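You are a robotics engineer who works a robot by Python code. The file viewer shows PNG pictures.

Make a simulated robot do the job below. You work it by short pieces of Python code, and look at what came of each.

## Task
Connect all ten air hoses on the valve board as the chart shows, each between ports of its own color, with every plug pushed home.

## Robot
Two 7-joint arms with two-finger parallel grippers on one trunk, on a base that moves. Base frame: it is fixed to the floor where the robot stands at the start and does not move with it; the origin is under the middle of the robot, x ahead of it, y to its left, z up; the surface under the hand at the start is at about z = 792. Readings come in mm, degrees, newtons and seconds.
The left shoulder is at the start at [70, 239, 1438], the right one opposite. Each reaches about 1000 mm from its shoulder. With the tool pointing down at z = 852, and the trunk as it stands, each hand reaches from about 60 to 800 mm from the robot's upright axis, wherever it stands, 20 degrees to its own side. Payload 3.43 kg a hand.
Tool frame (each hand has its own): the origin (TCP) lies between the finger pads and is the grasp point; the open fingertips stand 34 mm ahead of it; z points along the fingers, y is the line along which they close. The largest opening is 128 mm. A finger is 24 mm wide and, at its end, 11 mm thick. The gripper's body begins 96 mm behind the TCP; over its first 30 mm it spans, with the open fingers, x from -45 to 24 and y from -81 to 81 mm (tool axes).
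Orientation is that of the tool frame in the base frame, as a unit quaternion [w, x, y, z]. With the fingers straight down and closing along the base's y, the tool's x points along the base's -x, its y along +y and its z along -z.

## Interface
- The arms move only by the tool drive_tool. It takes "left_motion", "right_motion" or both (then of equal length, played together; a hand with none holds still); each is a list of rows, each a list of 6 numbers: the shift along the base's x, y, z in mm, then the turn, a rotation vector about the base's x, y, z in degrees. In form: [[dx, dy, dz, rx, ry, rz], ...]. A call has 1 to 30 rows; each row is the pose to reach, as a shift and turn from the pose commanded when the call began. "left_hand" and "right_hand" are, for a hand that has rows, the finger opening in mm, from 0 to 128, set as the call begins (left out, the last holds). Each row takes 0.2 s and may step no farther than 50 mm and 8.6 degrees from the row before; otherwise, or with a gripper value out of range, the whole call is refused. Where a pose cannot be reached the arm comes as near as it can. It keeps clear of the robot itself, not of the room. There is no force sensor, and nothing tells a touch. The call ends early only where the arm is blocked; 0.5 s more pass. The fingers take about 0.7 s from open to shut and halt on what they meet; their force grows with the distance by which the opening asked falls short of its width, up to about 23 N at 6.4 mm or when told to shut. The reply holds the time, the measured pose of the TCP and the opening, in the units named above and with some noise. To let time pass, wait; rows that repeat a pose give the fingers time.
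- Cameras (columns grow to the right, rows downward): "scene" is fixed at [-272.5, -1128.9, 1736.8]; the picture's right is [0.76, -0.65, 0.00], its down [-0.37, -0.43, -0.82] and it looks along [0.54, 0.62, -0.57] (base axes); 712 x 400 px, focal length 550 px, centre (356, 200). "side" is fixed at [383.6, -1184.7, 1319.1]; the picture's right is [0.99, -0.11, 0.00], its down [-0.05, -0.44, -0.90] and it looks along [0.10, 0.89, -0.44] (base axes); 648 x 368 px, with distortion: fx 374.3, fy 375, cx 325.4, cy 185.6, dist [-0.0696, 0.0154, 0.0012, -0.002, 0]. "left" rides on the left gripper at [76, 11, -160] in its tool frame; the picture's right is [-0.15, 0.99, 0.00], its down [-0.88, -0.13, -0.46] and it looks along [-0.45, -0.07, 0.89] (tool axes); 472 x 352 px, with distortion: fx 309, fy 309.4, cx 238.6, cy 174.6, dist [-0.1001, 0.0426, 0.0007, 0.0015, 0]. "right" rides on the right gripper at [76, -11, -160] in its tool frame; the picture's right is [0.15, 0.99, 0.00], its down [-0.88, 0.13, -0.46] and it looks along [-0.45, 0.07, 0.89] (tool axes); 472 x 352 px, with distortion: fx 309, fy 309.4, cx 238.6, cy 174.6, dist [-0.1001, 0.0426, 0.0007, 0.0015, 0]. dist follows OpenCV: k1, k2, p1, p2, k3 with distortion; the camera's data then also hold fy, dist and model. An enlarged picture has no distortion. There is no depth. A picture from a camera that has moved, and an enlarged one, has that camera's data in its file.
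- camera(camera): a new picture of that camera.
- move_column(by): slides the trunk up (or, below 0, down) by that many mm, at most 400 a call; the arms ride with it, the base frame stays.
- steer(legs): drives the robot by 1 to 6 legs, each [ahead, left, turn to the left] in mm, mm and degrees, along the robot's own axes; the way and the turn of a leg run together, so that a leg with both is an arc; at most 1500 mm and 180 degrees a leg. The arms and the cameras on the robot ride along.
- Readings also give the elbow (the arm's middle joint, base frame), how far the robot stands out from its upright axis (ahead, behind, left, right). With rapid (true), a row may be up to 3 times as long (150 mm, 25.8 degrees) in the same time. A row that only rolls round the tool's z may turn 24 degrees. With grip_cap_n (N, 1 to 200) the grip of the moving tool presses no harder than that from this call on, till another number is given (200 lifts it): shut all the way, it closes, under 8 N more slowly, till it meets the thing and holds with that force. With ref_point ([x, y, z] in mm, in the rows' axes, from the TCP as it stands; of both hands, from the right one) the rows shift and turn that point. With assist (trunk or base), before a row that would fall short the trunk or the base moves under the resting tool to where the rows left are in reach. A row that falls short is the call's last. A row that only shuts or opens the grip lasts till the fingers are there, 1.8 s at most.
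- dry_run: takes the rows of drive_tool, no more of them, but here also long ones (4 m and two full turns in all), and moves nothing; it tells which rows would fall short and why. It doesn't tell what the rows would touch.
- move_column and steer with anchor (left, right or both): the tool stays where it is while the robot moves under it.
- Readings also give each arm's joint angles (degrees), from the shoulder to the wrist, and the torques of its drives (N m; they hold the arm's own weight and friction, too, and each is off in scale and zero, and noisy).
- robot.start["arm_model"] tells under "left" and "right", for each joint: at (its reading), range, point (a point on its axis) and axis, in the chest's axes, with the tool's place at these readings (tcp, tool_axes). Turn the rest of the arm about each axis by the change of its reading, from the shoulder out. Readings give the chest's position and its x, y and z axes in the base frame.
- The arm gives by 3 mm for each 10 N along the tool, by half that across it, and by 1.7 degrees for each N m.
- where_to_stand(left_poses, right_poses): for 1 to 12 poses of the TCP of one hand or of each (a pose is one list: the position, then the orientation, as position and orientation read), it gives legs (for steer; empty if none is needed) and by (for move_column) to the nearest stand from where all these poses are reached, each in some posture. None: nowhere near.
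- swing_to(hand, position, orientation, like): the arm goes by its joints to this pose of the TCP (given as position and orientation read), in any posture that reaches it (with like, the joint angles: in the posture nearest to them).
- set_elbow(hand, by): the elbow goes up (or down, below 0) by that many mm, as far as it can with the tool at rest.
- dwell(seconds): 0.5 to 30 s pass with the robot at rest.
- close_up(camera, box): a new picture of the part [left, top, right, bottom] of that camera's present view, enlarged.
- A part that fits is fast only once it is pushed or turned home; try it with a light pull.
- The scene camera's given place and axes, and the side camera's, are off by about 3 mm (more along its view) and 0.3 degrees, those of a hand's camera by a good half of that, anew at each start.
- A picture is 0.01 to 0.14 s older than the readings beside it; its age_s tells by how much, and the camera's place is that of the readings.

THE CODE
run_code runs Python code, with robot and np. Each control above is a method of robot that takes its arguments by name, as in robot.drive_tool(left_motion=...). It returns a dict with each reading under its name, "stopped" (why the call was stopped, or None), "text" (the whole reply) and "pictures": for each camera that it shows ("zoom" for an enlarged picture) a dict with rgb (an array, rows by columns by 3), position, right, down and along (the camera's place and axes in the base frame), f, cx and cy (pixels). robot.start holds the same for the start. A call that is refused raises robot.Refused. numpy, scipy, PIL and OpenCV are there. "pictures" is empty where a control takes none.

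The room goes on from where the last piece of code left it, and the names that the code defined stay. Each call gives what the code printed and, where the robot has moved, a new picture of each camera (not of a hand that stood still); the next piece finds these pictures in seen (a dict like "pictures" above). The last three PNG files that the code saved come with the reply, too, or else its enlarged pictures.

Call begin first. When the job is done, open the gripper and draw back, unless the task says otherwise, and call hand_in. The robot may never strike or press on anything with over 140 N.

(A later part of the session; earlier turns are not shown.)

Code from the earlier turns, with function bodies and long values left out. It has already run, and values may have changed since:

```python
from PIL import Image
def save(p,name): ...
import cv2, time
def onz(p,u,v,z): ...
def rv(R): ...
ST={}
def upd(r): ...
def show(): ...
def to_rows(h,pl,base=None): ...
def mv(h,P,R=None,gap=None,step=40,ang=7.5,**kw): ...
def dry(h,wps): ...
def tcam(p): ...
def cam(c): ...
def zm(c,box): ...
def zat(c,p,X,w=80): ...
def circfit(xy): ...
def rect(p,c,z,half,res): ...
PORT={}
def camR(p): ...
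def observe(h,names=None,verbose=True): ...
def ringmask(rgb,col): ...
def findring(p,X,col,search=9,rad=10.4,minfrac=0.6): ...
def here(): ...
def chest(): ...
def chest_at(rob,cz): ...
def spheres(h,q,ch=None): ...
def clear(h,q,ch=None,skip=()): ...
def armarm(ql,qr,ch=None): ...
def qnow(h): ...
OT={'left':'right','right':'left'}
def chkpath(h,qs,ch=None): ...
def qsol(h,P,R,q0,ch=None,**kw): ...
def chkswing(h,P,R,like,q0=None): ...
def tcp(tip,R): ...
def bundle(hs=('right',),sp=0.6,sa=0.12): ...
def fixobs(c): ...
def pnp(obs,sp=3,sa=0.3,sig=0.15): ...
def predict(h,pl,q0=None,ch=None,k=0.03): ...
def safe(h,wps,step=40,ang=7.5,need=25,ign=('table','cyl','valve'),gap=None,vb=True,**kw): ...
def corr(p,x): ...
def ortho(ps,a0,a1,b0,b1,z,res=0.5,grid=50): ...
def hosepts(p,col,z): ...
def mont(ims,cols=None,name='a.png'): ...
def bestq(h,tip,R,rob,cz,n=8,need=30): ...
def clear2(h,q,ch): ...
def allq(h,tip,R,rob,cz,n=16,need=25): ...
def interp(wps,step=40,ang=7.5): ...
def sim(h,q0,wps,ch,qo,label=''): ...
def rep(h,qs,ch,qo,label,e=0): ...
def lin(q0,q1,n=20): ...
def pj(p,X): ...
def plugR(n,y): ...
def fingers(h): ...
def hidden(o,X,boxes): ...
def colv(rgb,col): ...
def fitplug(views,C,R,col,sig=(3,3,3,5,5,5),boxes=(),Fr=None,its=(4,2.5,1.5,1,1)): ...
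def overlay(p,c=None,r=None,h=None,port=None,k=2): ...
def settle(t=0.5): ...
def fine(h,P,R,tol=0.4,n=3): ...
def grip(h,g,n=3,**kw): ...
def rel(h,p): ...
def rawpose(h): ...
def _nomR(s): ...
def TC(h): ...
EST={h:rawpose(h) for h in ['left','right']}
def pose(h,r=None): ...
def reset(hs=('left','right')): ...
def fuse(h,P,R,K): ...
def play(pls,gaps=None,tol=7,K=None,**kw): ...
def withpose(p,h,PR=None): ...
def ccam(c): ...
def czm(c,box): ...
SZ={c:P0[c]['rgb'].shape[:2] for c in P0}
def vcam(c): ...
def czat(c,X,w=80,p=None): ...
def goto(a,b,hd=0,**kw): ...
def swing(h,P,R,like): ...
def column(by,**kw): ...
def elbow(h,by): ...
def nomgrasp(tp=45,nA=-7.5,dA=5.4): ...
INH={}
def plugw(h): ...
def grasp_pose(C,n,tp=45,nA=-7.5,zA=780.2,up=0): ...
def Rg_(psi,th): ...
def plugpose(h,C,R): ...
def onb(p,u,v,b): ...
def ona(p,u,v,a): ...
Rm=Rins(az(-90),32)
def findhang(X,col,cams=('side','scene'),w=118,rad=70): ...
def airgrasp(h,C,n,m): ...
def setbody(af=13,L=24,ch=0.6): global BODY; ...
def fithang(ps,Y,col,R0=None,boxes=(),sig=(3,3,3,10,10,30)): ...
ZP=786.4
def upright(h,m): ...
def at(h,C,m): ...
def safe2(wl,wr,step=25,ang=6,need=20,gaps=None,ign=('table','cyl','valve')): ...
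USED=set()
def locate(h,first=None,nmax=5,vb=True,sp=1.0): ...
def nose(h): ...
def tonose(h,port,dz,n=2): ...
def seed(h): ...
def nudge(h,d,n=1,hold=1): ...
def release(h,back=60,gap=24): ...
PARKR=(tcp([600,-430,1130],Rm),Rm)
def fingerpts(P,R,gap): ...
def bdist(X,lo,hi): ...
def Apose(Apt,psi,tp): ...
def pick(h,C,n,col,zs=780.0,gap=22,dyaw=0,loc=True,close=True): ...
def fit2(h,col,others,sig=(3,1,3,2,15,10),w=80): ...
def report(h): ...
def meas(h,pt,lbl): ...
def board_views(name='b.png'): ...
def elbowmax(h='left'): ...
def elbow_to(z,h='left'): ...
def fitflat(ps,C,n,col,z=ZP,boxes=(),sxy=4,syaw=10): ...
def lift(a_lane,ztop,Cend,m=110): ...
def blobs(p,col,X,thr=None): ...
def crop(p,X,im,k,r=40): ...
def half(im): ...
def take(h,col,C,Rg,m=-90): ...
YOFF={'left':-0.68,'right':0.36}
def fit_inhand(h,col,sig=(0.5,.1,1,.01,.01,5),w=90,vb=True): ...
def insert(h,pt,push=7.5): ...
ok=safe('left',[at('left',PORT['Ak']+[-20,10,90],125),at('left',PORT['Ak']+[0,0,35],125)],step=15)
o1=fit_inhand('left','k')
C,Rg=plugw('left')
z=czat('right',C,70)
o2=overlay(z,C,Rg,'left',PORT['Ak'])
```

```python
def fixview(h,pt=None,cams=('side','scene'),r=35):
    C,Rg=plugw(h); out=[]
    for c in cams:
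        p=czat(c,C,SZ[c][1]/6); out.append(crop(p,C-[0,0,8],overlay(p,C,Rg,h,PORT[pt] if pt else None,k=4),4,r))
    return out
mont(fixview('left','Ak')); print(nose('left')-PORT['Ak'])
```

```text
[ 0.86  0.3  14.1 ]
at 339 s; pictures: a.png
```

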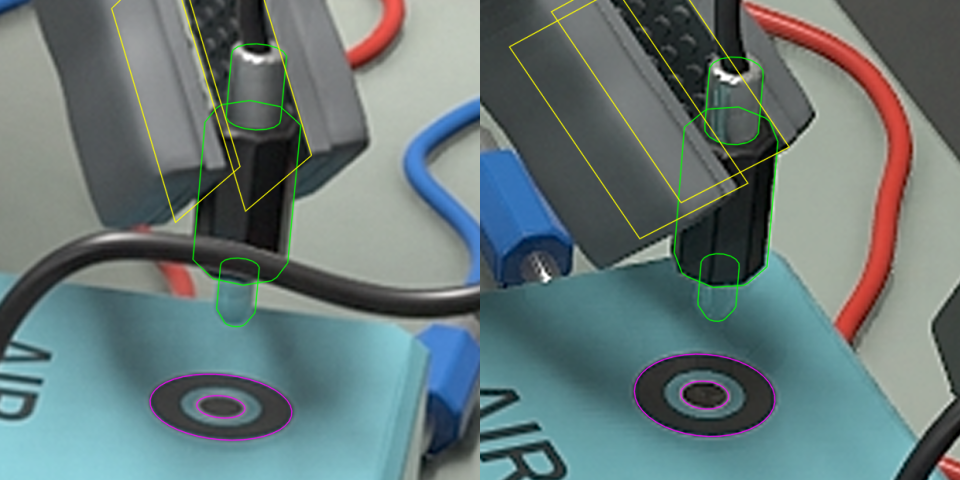

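```python
ok=insert('left','Ak'); print(ok)
mont(fixview('left','Ak'),name='b.png')
```

```text
locate left ['Ak', '1r', '2b', '3b', 'Sb'] d [-1.1   1.19  0.31  0.06 -0.01  0.05] sd [0.32 0.42 0.32] res 0.41
above [ 0.13 -0.36  4.26]
in cmd -4.0 nose [ 0.12  1.28 -1.72] dtq [-2.5  0.7 -1.6 -1.5 -0.2 -0.8  0.1]
push cmd -16.5 nose [ 0.28  1.73 -8.81] dtq [-6.3  0.5 -4.5 -4.6 -0.7 -2.  -0. ]
pull cmd -5.5 nose [ 0.51  0.27 -9.31] dtq [ 4.8 -1.5  3.5  2.8  0.6  1.6  0. ]
True
at 349 s; pictures: scene, left, side, i.png, b.png
```

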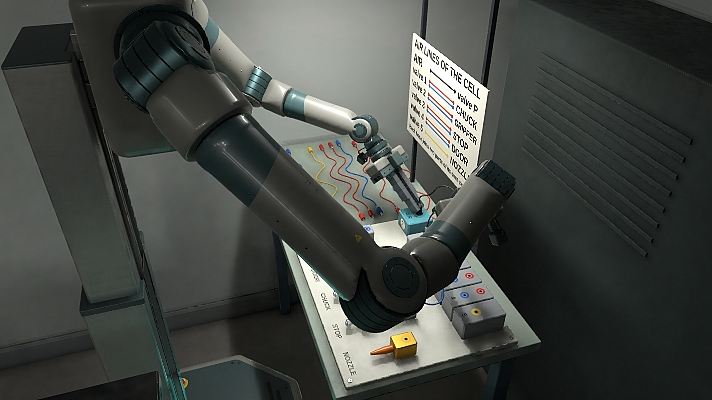

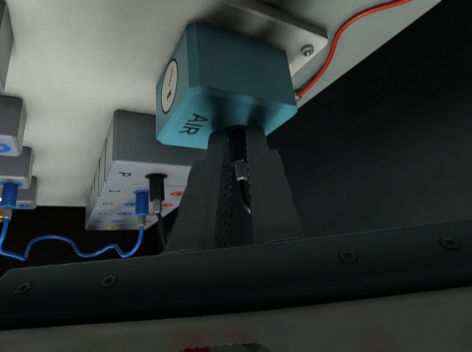

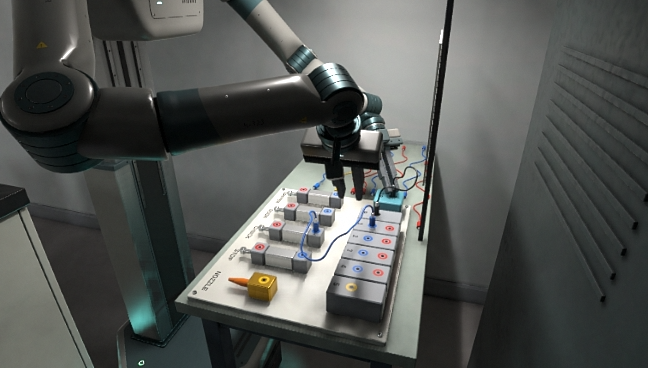

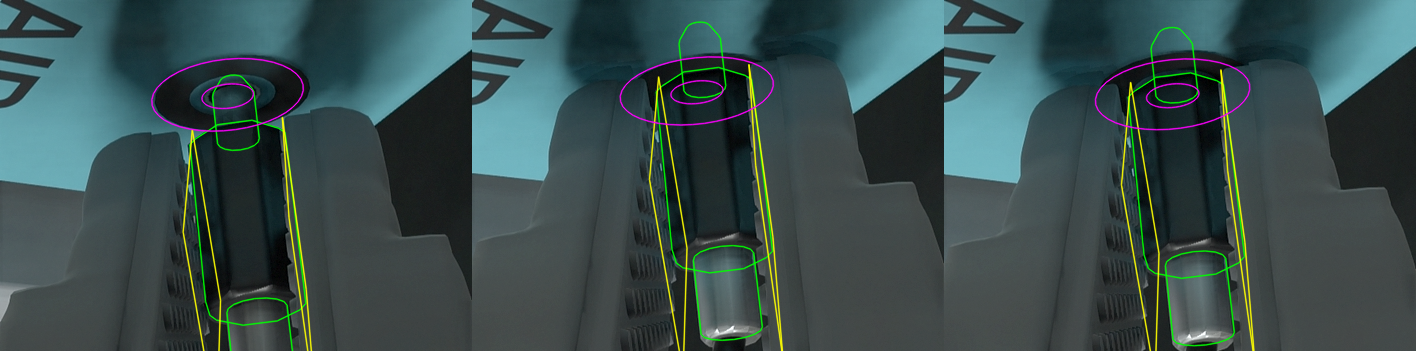

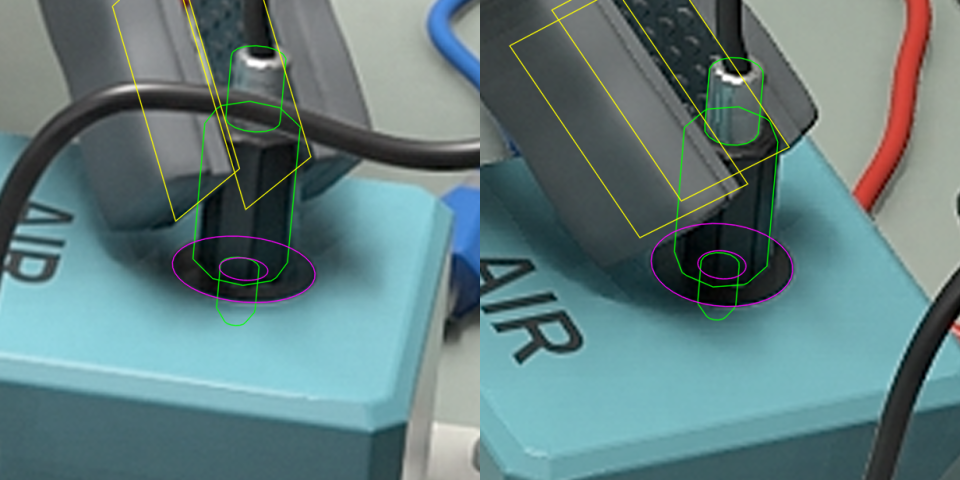

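```python
release('left',90); settle()
safe('right',[PARKR],gap=60)
def topick(C,n=(0,-1,0),ez=1110):
    Rv=Rg_(-130,25); z0=max(pose('left')[0][2]-20,960)
    if not safe('left',[(tcp([np.clip(C[0],540,620),-20,z0],Rv),Rv)],gap=24): return False
    if ST['left_elbow'][2]>ez+30: elbow_to(ez)
    P,R=grasp_pose([C[0],C[1],ZP],n,up=75)
    return safe('left',[(P,R)])
def lookpick(C,col,n=(0,-1)):
    settle(); locate('left',nmax=3); X=np.array([C[0],C[1],ZP]); z=czat('left',X,130)
    bl=[onz(z,*b,ZP) for b,_ in blobs(z,col,X)]; bl.sort(key=lambda y:np.linalg.norm(y-X)); 
    if bl and np.linalg.norm(bl[0]-X)<14: X=bl[0]
    C,Rg,info=fitflat([z],X,n,col,boxes=fingers('left')); print(C,Rg[:,2],info['med'],info['inl']); Image.fromarray(overlay(z,C,Rg,'left',k=1)).save('b.png')
    return C,Rg,info
ok=topick([559,62])
if ok:
    C,Rg,info=lookpick([559,62],'y')
    if info['inl']>0.7: print(pick('left',C,Rg[:,2],'y'))
```

```text
right pred [ 41.  65. -41. 112.  99. -80. -53.] got [ 40.  64. -39. 112.  99. -81. -52.] {} el [ 310. -745. 1307.]
left pred [  32.   28.  -43.  104.   68. -103.  103.] got [ 35.  30. -47. 104.  71. -99. 105.] {'wall': 120, 'chart': 95, 'cyl': 109, 'valve': 75} el [ 396.  302. 1144.]
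elbow 357 [ 379.  278. 1116.] [  30.   26.  -38.  104.   66. -107.  102.]
left pred [  7.  35. -21.  94.  79. -75. 103.] got [  6.  34. -19.  94.  78. -76. 102.] {'table': 81, 'cyl': 83} el [ 232.  340. 1092.]
locate left ['Gb', 'Gr'] d [-2.32 -0.34 -1.32  0.02  0.05  0.02] sd [0.26 0.29 0.38] res 0.05
[558.4   62.71 786.4 ] [-0.02 -1.   -0.  ] 0.07 0.95
locate left ['Gb'] d [ 0.01  0.01 -0.01  0.    0.    0.  ] sd [0.27 0.74 0.69] res 0.0
[558.64  63.15 786.4 ] [-0.02 -1.   -0.  ] 0.1 0.99 [115]
resid [-0.13 -0.03  0.  ] 0.08 0.99
gap 11.6
inhand left dx [ 0.06 -0.04  0.02  0.   -0.   -1.78] [21] 0.09 1.0
True
at 367 s; pictures: scene, right, left, side, b.png, a.png
```

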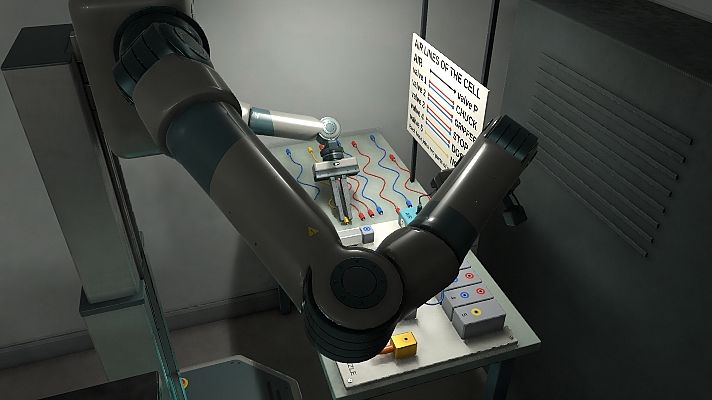

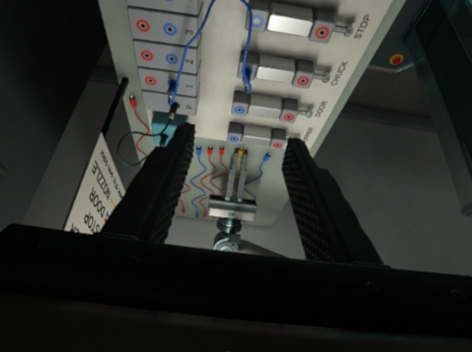

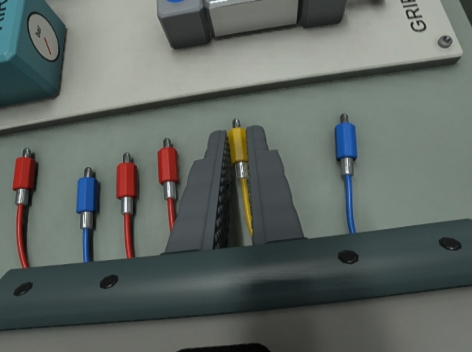

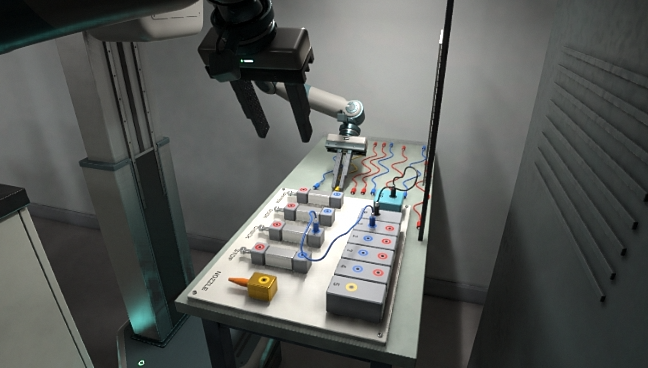

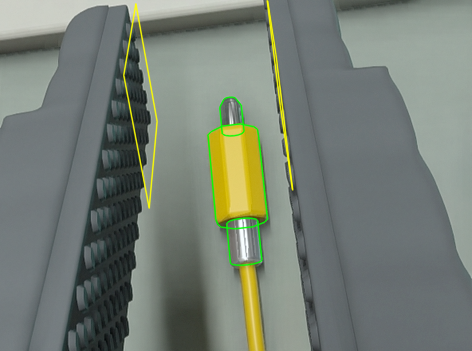

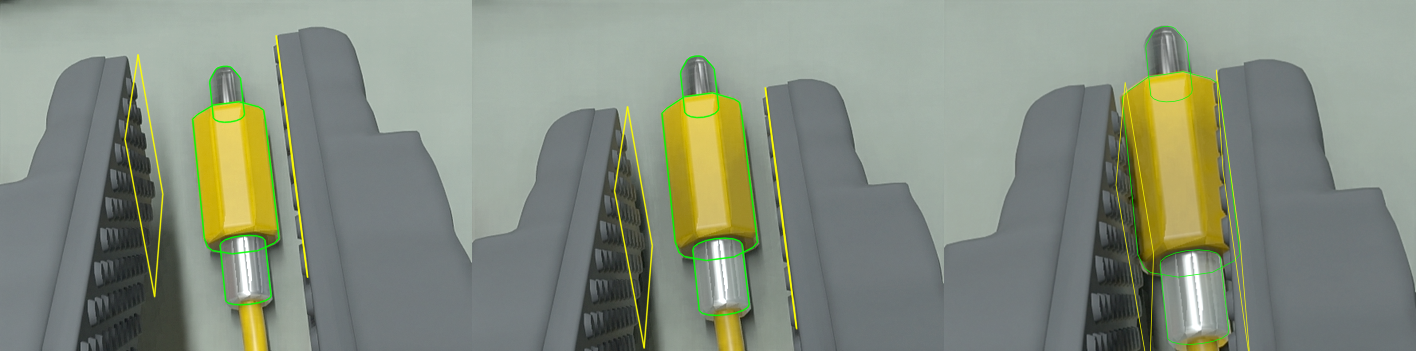

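```python
def hangfit(col,L=376):
    X=plugw('left')[0]+[20,-28,-L]
    for i in range(3):
        Y,e,ps=findhang(X,col,rad=60)
        if Y is None: mont([p['rgb'] for p in ps],name='b.png'); print('not found'); return None
        if i and np.linalg.norm(Y-X)<0.4: break
        X=Y; settle(1.5)
    C,Rg,info=fithang(ps,Y,col); print(C,Rg[:,2],info['med'],info['inl'],round(e,2))
    mont([crop(p,C,overlay(p,C,Rg,k=3),3) for p in ps],name='b.png'); return C,Rg,info
ok=lift(560,1335,[615,-30,1340]); settle(3)
if ok:
    r=hangfit('y')
    if r and r[2]['inl']>0.75: print(take('right','y',r[0],r[1]))
```

```text
left pred [ 63.  50. -40. 110. 122. -97. 130.] got [  59.   47.  -33.  111.  120. -101.  132.] {'wall': 67, 'chart': 119, 'table': 20, 'cyl': 76, 'lamp': 110} el [ 433.  409. 1312.]
left pred [ 76.  54. -56. 129.  95. -68.   4.] got [ 68.  50. -44. 129.  94. -76.   4.] {'wall': 53, 'lamp': 38} el [ 443.  423. 1356.]
[646.07 -50.29 964.51] [-0.05 -0.04 -1.  ] 0.07 0.96 0.28
locate right ['Gb', 'Gr'] d [ 1.15  0.48 -0.14  0.01  0.   -0.07] sd [0.3  0.44 0.46] res 0.03
[-0.38 -0.08 -0.19] 0.07 0.9
resid [ 0.49 -0.24  0.02] 0.07 0.88
gap 12.4
inhand right dx [ 0.1  -0.11  0.27  0.    0.    1.6 ] [22] 0.02 0.95
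right tilt 30.2 corners n [np.float64(-4.3), np.float64(7.7)] c [ 2.13  0.25 30.78]
True
at 398 s; pictures: scene, right, left, side, b.png, a.png
```

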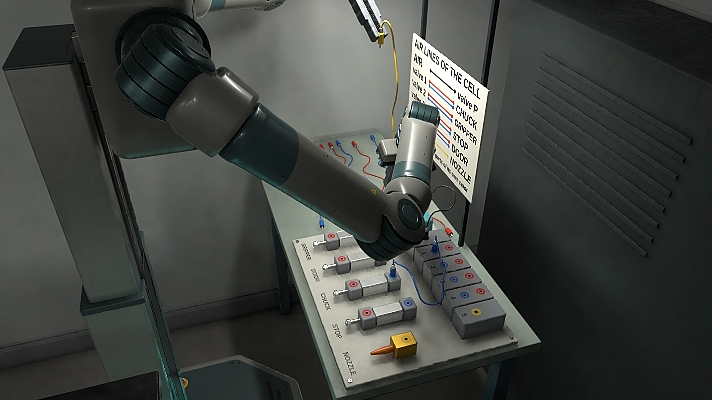

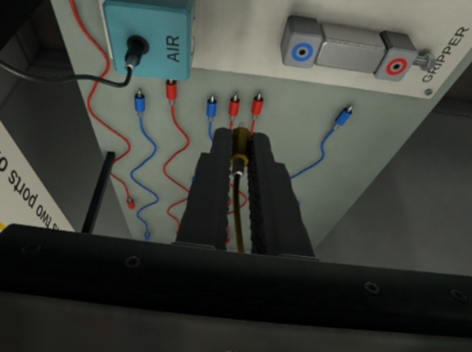

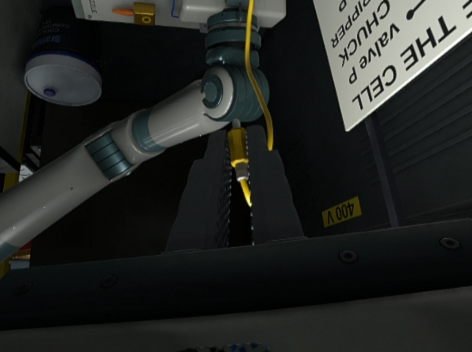

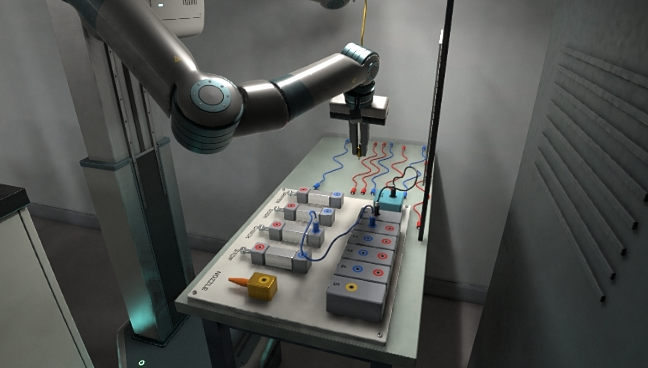

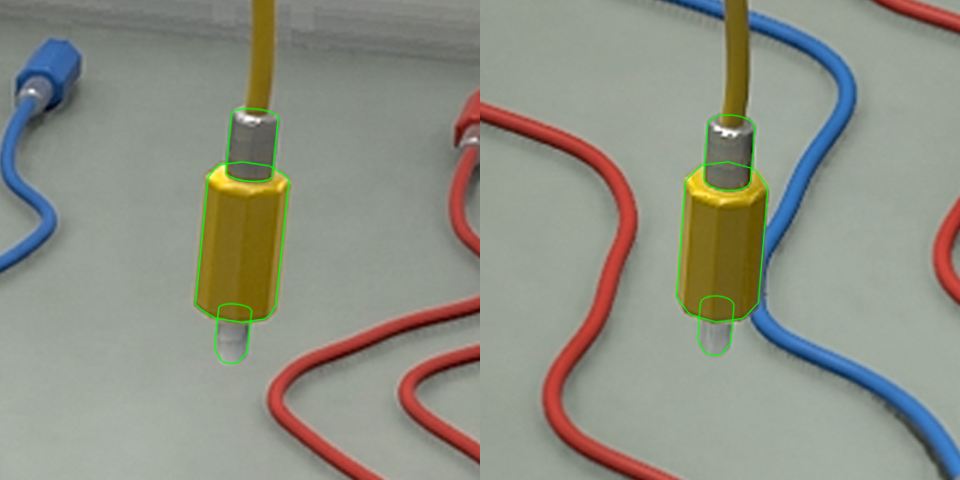

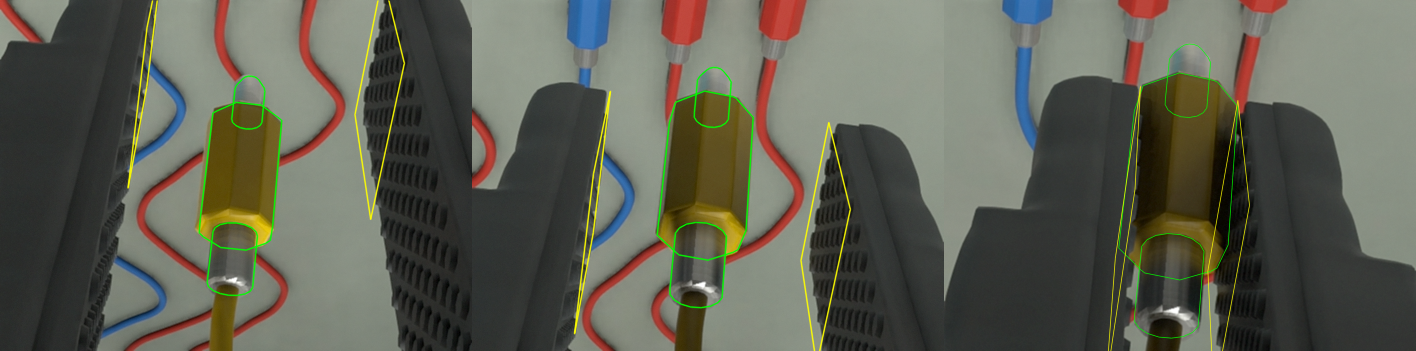

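```python
def carry(pt,Lhold,mL=120,mR=-90,zr=985):
    X=PORT[pt]; Lh=np.array(Lhold,float); L0=plugw('left')[0]; R0=plugw('right')[0]
    Rmid=np.array([min(X[0],690),min(X[1]+20,-190),zr+15])
    Lmid=np.array([(L0[0]+Lh[0])/2,Lh[1]*0.5-10,1200])
    return safe2([at('left',Lmid,110),at('left',Lh+[0,0,60],mL),at('left',Lh,mL)],[at('right',Rmid,-90),at('right',[X[0],X[1],zr-30],mR),at('right',X+[0,0,33],mR)],step=20)
def ready(h,pt,col):
    settle(1); locate(h,pt); o1=fit_inhand(h,col); report(h); print(nose(h)-PORT[pt])
    mont([half(o1),overlay(czat(h,PORT[pt]+[0,0,15],130),*plugw(h),h,PORT[pt],k=1)]+fixview(h,pt))
ok=carry('5y',[540,-210,1040]); ready('right','5y','y')
```

```text
{'Lwall': 72, 'Rchart': 68, 'Rpost1': 78} [ 36.  27. -70. 131.  27. -70.  26.] [ 38.  40. -49.  70.  84. -71. -79.]
locate right ['5y', '4r', '3r', 'Sb', 'Sr'] d [ 0.58  0.04 -0.16 -0.01  0.03 -0.03] sd [0.08 0.15 0.17] res 0.04
inhand right dx [ 0.05 -0.   -0.01  0.    0.   -0.03] [22] 0.02 1.0
right tilt 30.2 corners n [np.float64(-4.3), np.float64(7.8)] c [ 2.17  0.36 30.75]
[ 0.2   0.71 12.78]
at 407 s; pictures: scene, right, left, side, a.png
```

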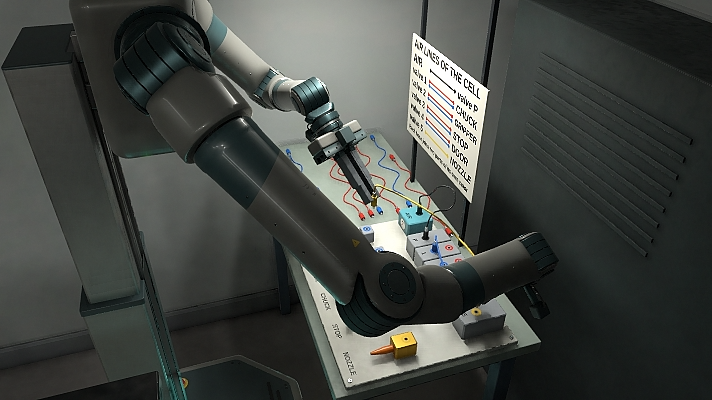

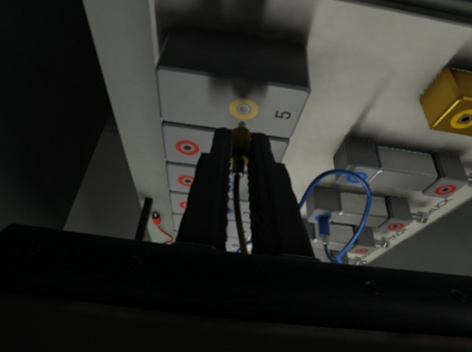

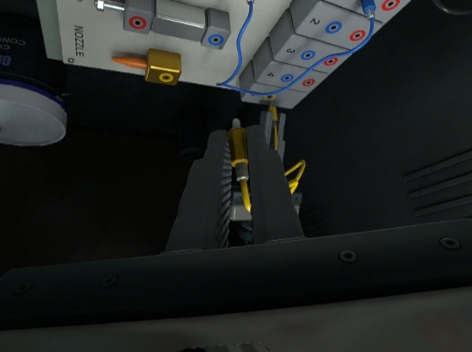

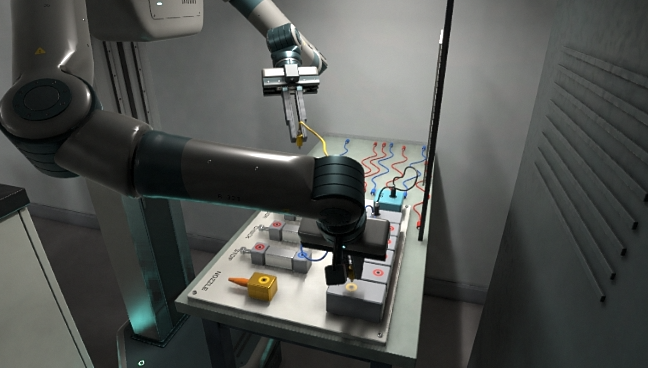

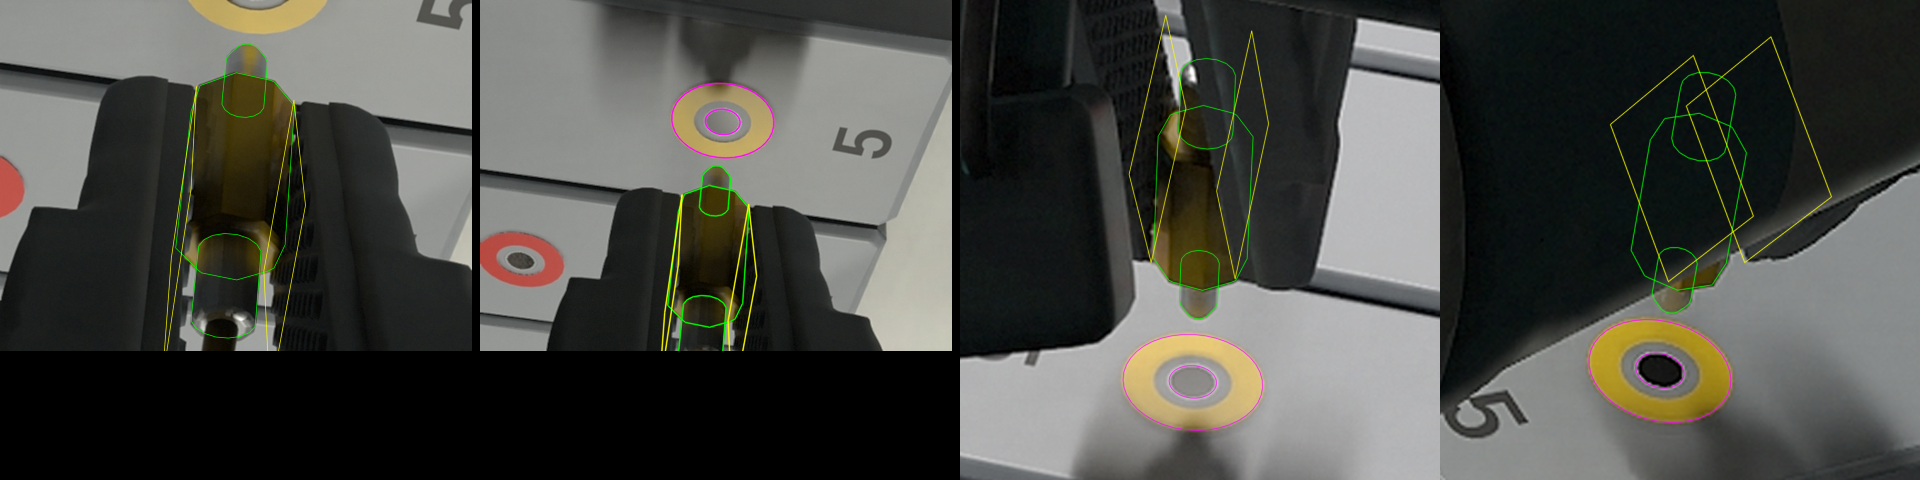

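```python
ok=insert('right','5y'); print(ok)
if ok:
    release('right',90); settle(1)
    mont([czm('scene',[330,160,560,340]),czat('left',PORT['5y']+[0,0,80],260)],name='b.png')
```

```text
locate right ['5y', '4r', '3r', 'Sb', 'Sr'] d [-0.39 -0.64 -0.33  0.01  0.01  0.01] sd [0.07 0.15 0.17] res 0.06
above [0.28 0.19 3.88]
in cmd -4.0 nose [ 0.1  -0.15 -2.17] dtq [-1.7  0.1 -0.9 -1.9 -0.6  0.2  0. ]
push cmd -16.5 nose [ 0.07 -0.02 -9.24] dtq [-6.4 -1.3 -3.6 -4.1 -1.8  0.8 -0.1]
pull cmd -5.5 nose [ 0.07 -0.02 -9.02] dtq [ 5.4 -0.9  3.6  1.8  1.5  0.4  0. ]
True
at 421 s; pictures: scene, right, side, i.png, b.png
```

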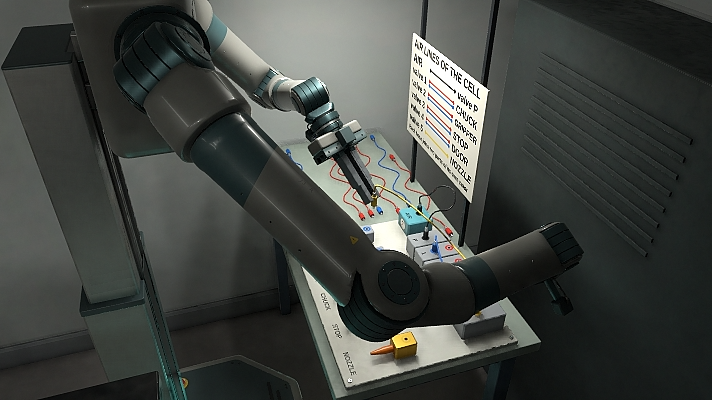

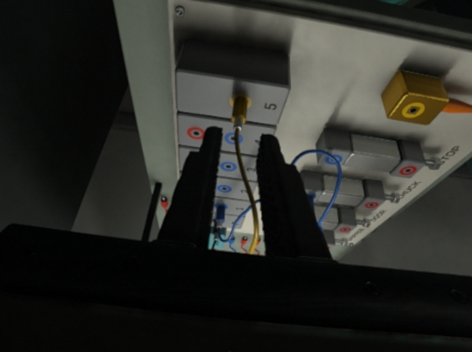

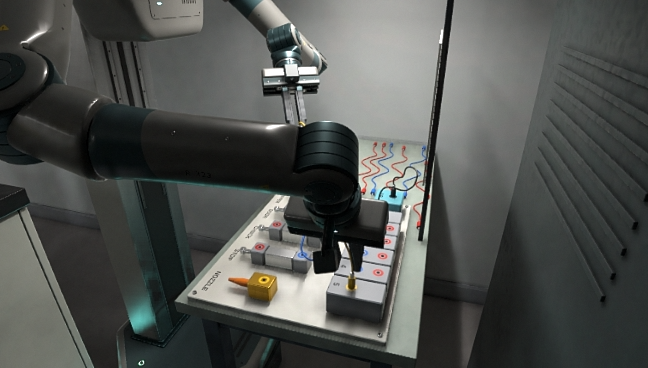

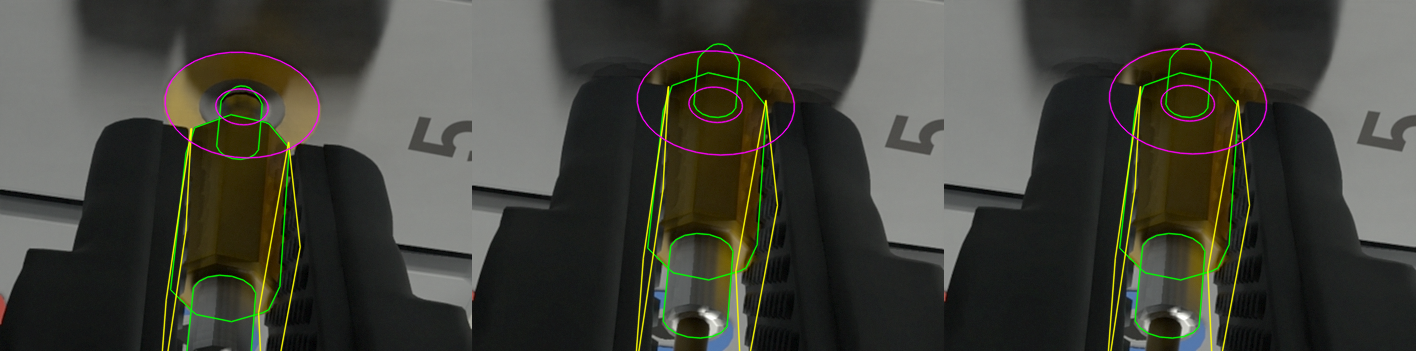

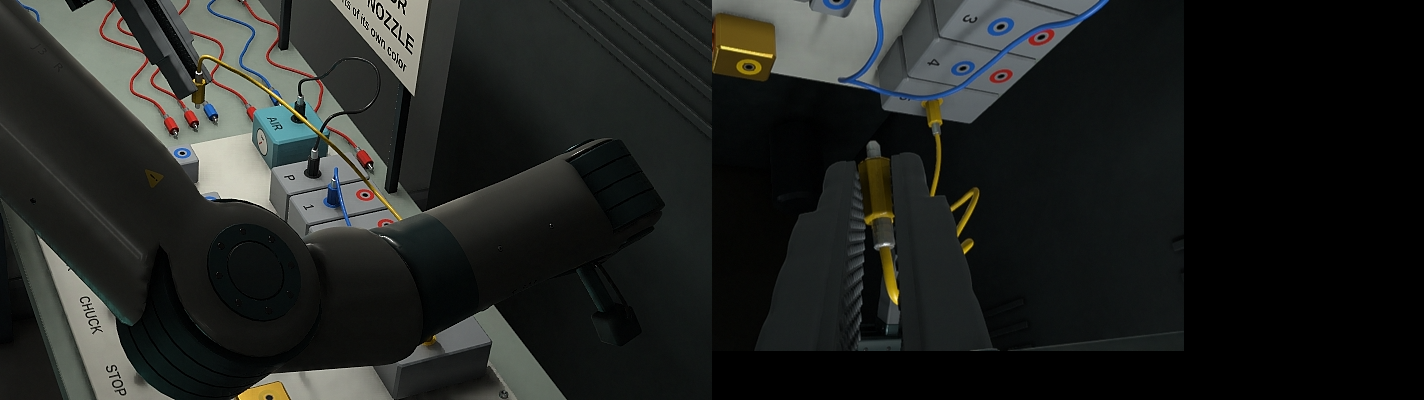

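```python
PARK2=(tcp([520,-620,1280],Rm),Rm)
ok=safe('right',[(pose('right')[0]+[0,-100,80],Rm),PARK2])
if ok: ok=safe('left',[at('left',[490,-380,1080],135),at('left',[500,-540,1020],140),at('left',[515,-530,930],145),at('left',PORT['Ny']+[0,-20,60],150),at('left',PORT['Ny']+[0,0,34],150)],step=20)
if ok: ready('left','Ny','y')
save(czm('side',[200,150,440,350]),'b.png')
```

```text
right pred [ 45.  91. -35. 102. 124. -92. -75.] got [ 40.  91. -31. 103. 124. -91. -75.] {'valve': 112} el [ 190. -799. 1456.]
OFF left [-37.3 -70.  155.5] 10.5 t: 431.6
left_position: [253.9, -633.8, 1040.9]
left_orientation: [0.329, 0.484, 0.786, -0.201]
left
left pred [ 26. -10. -87.  81. -14. -70.  65.] got [  59.  -20. -107.   95.   16.  -81.   84.] {'table': 79, 'cyl': 30} el [ 490.  -66. 1236.]
at 432 s; pictures: scene, right, left, side, b.png
```

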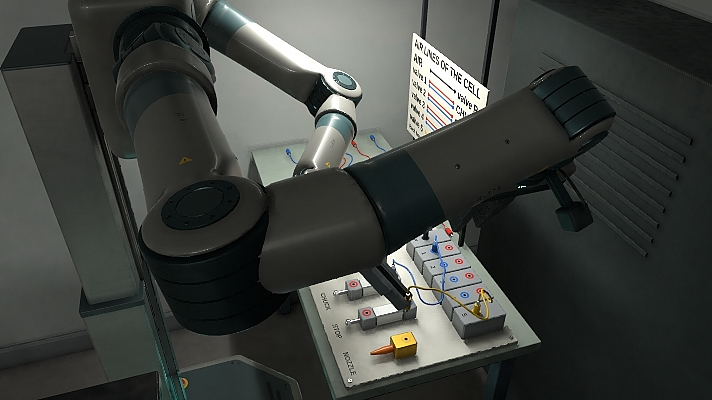

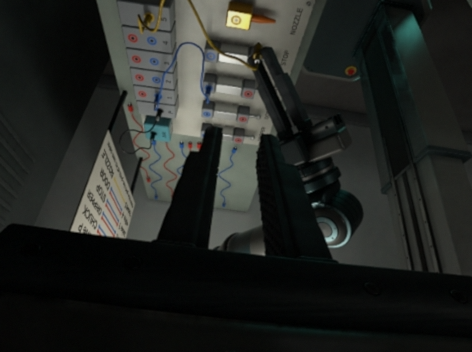

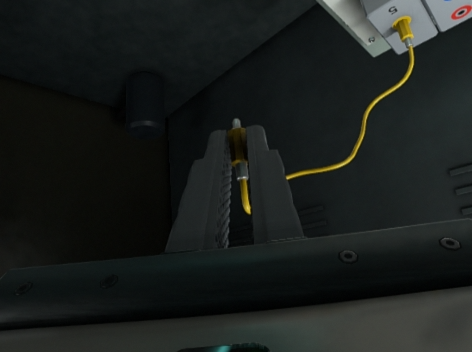

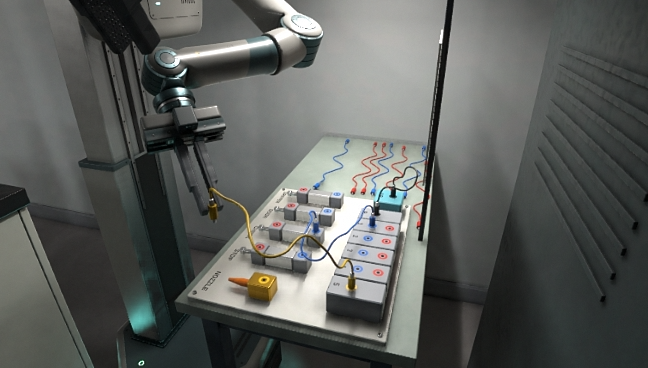

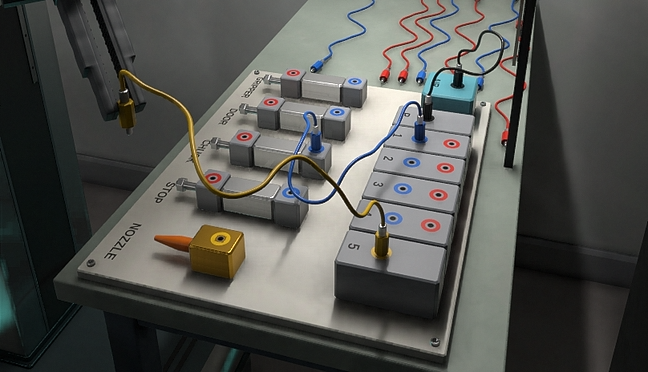

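```python
def play(pls,gaps=None,tol=7,K=None,**kw):
    gaps=gaps or {}
    n=max(len(v) for v in pls.values())
    pls={h:v+[v[-1]]*(n-len(v)) for h,v in pls.items()}
    base={h:pose(h) for h in pls}; b0=dict(base); ok=True
    for i in range(0,n,30):
        a=dict(kw)
        for h in pls:
            a[h+'_motion']=to_rows(h,pls[h][i:i+30],base[h]); base[h]=pls[h][min(i+29,n-1)]
        if n>6:
            t=robot.dry_run(**{k:v for k,v in a.items() if k.endswith('motion')})['text']
            if 'every row' not in t: print('DRY:',t[:400]); reset(); return False
        for h in pls:
            if h in gaps: a[h+'_hand']=float(gaps[h])
        r=upd(robot.drive_tool(**a))
        if r.get('stopped'): print(r['text'][:400]); reset(); return False
        for h in pls:
            P,R=rawpose(h); e=np.linalg.norm(P-base[h][0]); ea=np.degrees(np.linalg.norm(rv(R@base[h][1].T)))
            if e>tol or ea>(2 if tol<20 else 5): print('OFF',h,(P-base[h][0]).round(1),round(ea,1),r['text'][-300:]); reset(); return False
    for h in pls:
        d=np.linalg.norm(pls[h][-1][0]-b0[h][0])
        if K==0: EST[h]=pls[h][-1]
        else: fuse(h,*pls[h][-1],K or (0.25 if d<25 else 0.45 if d<120 else 0.7))
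    for h in OT:
        if h not in pls: fuse(h,*EST[h],0.15)
    return ok
reset(); print(plugw('left')[0])
ok=safe('left',[at('left',[520,-480,930],145),at('left',PORT['Ny']+[0,-15,60],150),at('left',PORT['Ny']+[0,0,34],150)],step=20)
if ok: ready('left','Ny','y')
save(czm('side',[200,150,440,350]),'b.png')
```

```text
[ 498.55 -504.44 1017.48]
left pred [  42.  -12. -108.   82.   -2.  -72.   86.] got [  48.  -14. -115.   82.    4.  -72.   94.] {'table': 79, 'cyl': 30} el [ 456.  -24. 1161.]
locate left ['Ny', 'Sb', '3b', '4b', '3r'] d [ 1.2   0.51 -0.83  0.03  0.01 -0.  ] sd [0.17 0.15 0.15] res 0.06
inhand left dx [ 0.07 -0.05 -0.08  0.    0.   -0.56] [21] 0.09 0.81
left tilt 45.0 corners n [np.float64(-7.9), np.float64(9.0)] c [-1.98 -0.73 35.21]
[ 1.06  1.05 11.15]
at 437 s; pictures: scene, left, side, a.png, b.png
```

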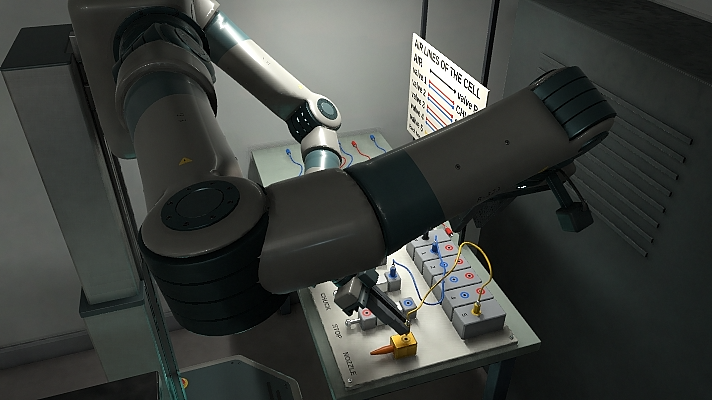

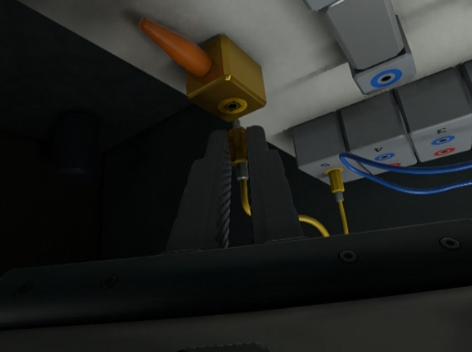

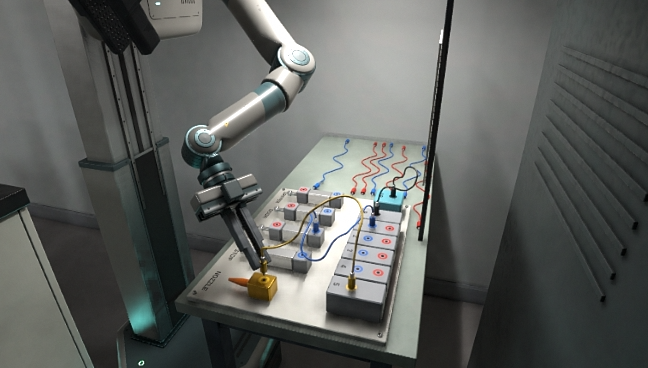

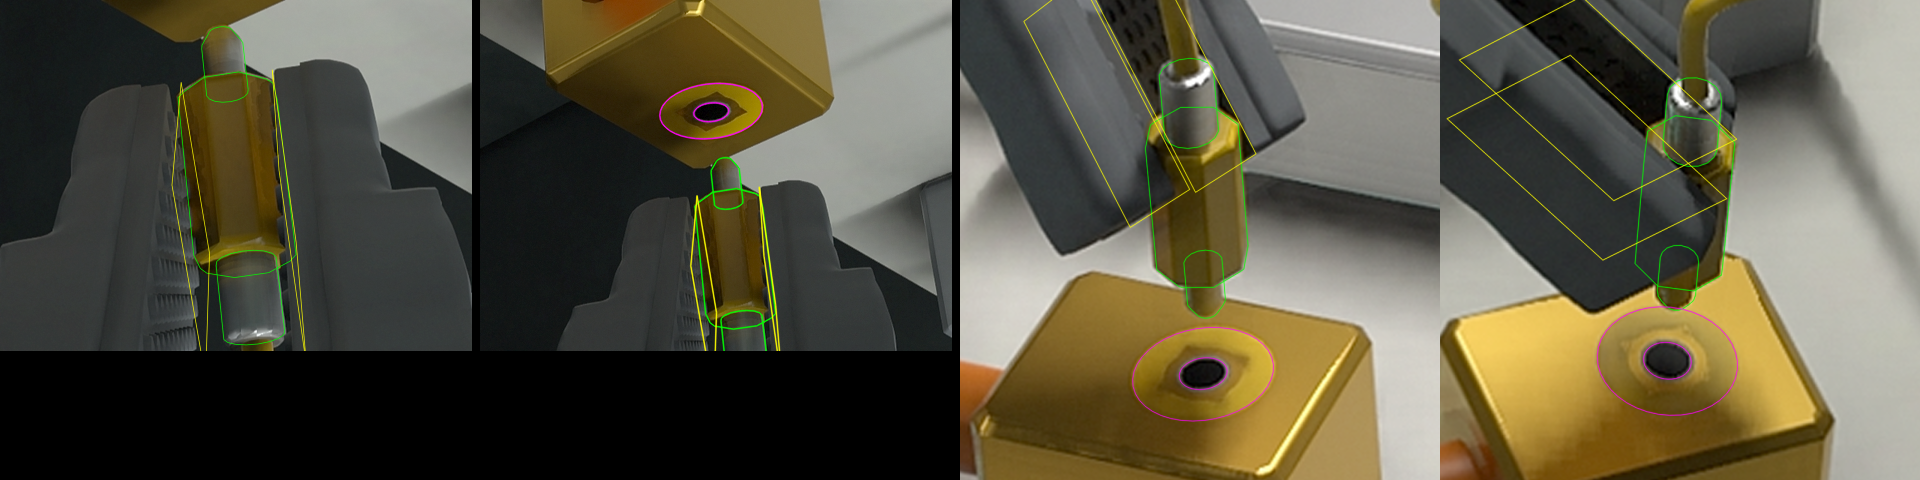

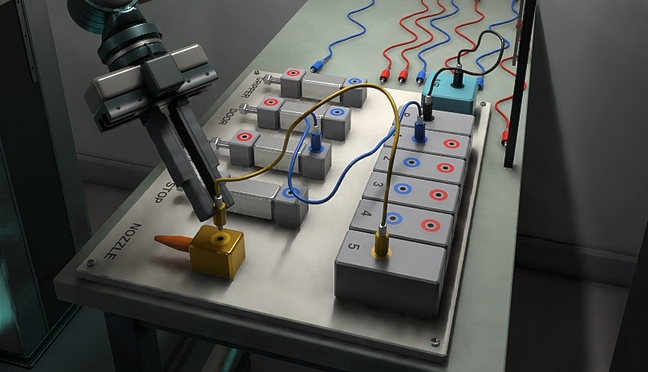

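```python
ok=insert('left','Ny'); print(ok)
if ok:
    release('left',80); settle(2)
mont([czm('side',[200,150,440,350]),czm('scene',[340,220,540,380])],name='b.png')
```

```text
locate left ['Ny', 'Sb', '3b', '4b', '3r'] d [-0.43 -0.29  0.47  0.01  0.    0.  ] sd [0.18 0.14 0.14] res 0.06
above [-0.43 -0.28  4.46]
in cmd -4.0 nose [-0.05 -0.17 -1.88] dtq [-1.7  0.7 -0.9 -0.3  1.1  0.1 -0.1]
push cmd -16.5 nose [-0.25 -0.17 -9.14] dtq [-6.   1.6 -3.9 -1.6  2.9  1.6  0.1]
pull cmd -5.5 nose [ 1.39 -0.24 -7.65] dtq [ 3.6 -3.   2.3  1.7 -1.1 -0.5  0. ]
True
at 453 s; pictures: scene, left, side, i.png, b.png
```

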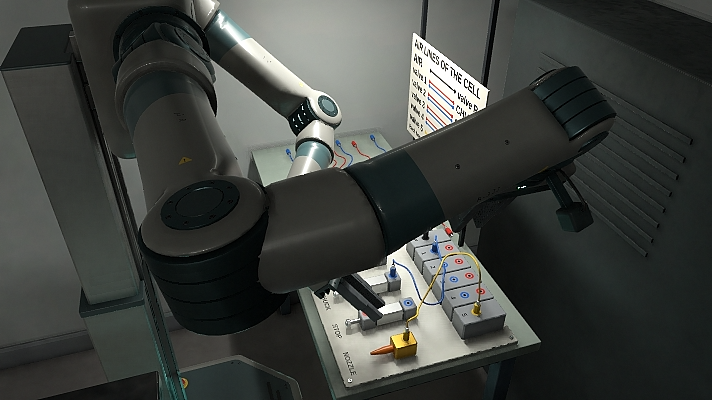

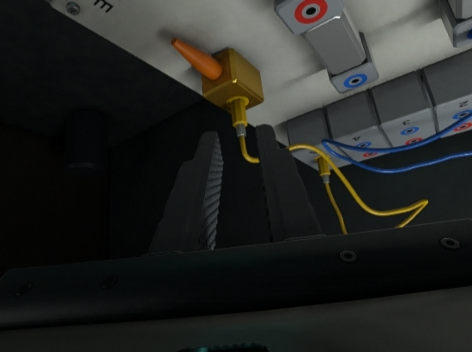

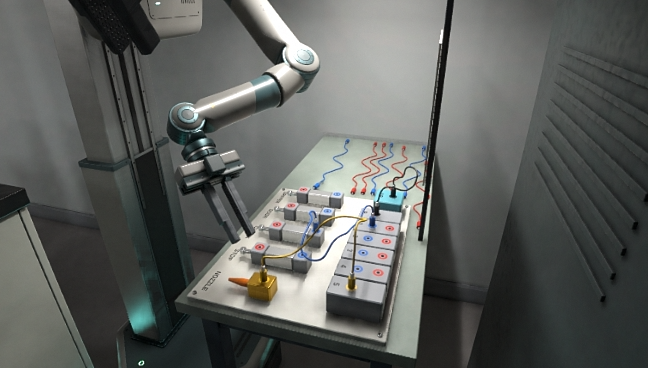

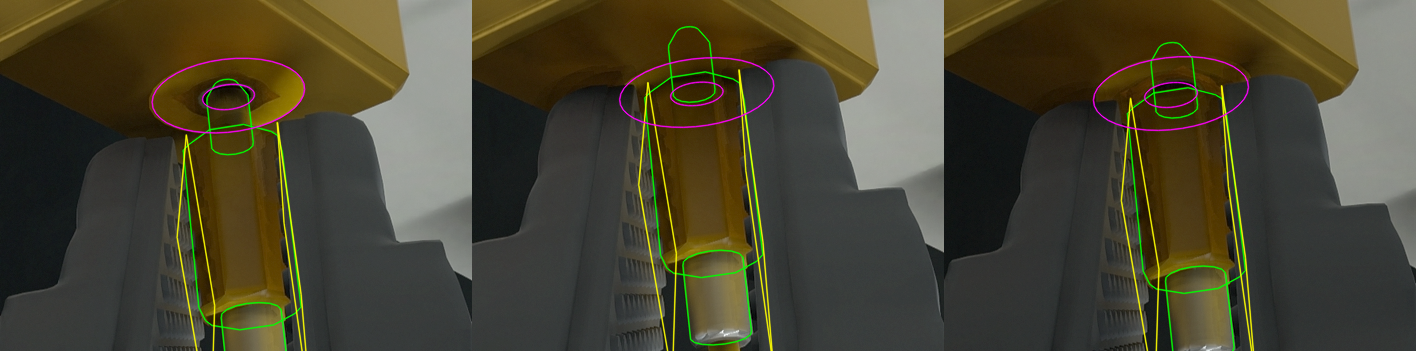

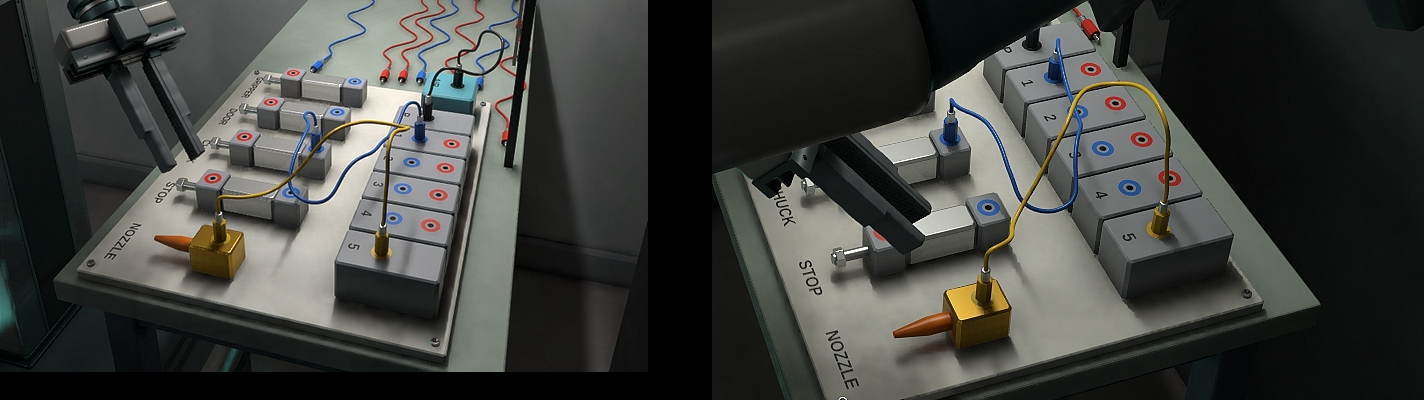

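```python
def boardviews(cams=('side','scene','right','left'),X=[640,-270,890]):
    out=[]
    for c in cams:
        if c=='side': out+=[(c,czm(c,[235,165,425,273])),(c,czm(c,[235,225,425,333]))]
        elif c=='scene': out+=[(c,czm(c,[315,185,515,297])),(c,czm(c,[315,255,515,367]))]
        else: out.append((c,czat(c,X,330)))
    return out
def carve(vs,col,need=3,res=2.0,lo=(440,-600,796),hi=(860,60,1090),thr=0.11):
    g=[np.arange(l,h,res) for l,h in zip(lo,hi)]; X=np.stack(np.meshgrid(*g,indexing='ij'),-1).reshape(-1,3).astype(np.float32)
    cams=list(dict.fromkeys(c for c,_ in vs)); cnt=np.zeros(len(X),np.int8)
    for k,c in enumerate(cams):
        hit=np.zeros(len(X),bool)
        for cc,p in vs:
            if cc!=c: continue
            m=cv2.dilate((colv(p['rgb'],col)>thr).astype(np.uint8),np.ones((3,3),np.uint8)); d=(X-p['position'].astype(np.float32))@camR(p).astype(np.float32)
            uv=np.round(d[:,:2]/d[:,2:]*p['f']+[p['cx'],p['cy']]).astype(int); ok=(d[:,2]>20)&(uv[:,0]>=0)&(uv[:,1]>=0)&(uv[:,0]<m.shape[1])&(uv[:,1]<m.shape[0])
            hit[ok]|=m[uv[ok,1],uv[ok,0]]>0
        cnt+=hit; keep=cnt+(len(cams)-1-k)>=need; X=X[keep]; cnt=cnt[keep]
    return X
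def topmap(clouds,name='a.png',s=1.5):
    W_,H_=int(680*s),int(430*s); im=np.full((H_,W_,3),235,np.uint8); f=lambda X:(int((70-X[1])*s),int((865-X[0])*s))
    for a in range(450,860,50): cv2.line(im,f([a,70]),f([a,-610]),(210,210,210)); cv2.putText(im,str(a),(0,f([a,0])[1]),0,.4,(0,0,0))
    for b in range(-600,60,50): cv2.line(im,f([865,b]),f([435,b]),(210,210,210)); cv2.putText(im,str(b),(f([0,b])[0]-14,12),0,.4,(0,0,0))
    CL={'r':(220,40,40),'b':(40,80,220),'y':(210,170,0),'k':(0,0,0)}
    for n,X in PORT.items(): cv2.circle(im,f(X),int(10*s),CL[n[-1]],-1 if n in USED else 1); cv2.putText(im,n,(f(X)[0]-8,f(X)[1]+28),0,.4,(90,90,90))
    for col,X in clouds.items():
        done=[]
        for x in X: cv2.circle(im,f(x),1,CL[col],-1)
        for x in X[np.argsort(-X[:,2])]:
            if x[2]>850 and all(np.linalg.norm(x-d)>32 for d in done): done.append(x); cv2.putText(im,str(int(x[2])),(f(x)[0]+4,f(x)[1]-4),0,.4,(0,110,0))
    Image.fromarray(im).save(name)
safe('left',[(pose('left')[0]+[0,40,70],pose('left')[1])]); settle(1)
locate('right',vb=False); locate('left',vb=False)
t0=time.time(); vs=boardviews(); CLD={c:carve(vs,c) for c in 'yb'}; topmap(CLD); print(time.time()-t0)
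mont([p['rgb'] for c,p in vs if c in OT],name='b.png')
```

```text
left pred [  52.   -6. -110.  110.    5.  -93.   92.] got [  54.   -7. -112.  110.    6.  -93.   94.] {'cyl': 87} el [ 492.   26. 1189.]
24.44524073600769
at 455 s; pictures: scene, left, side, a.png, b.png
```

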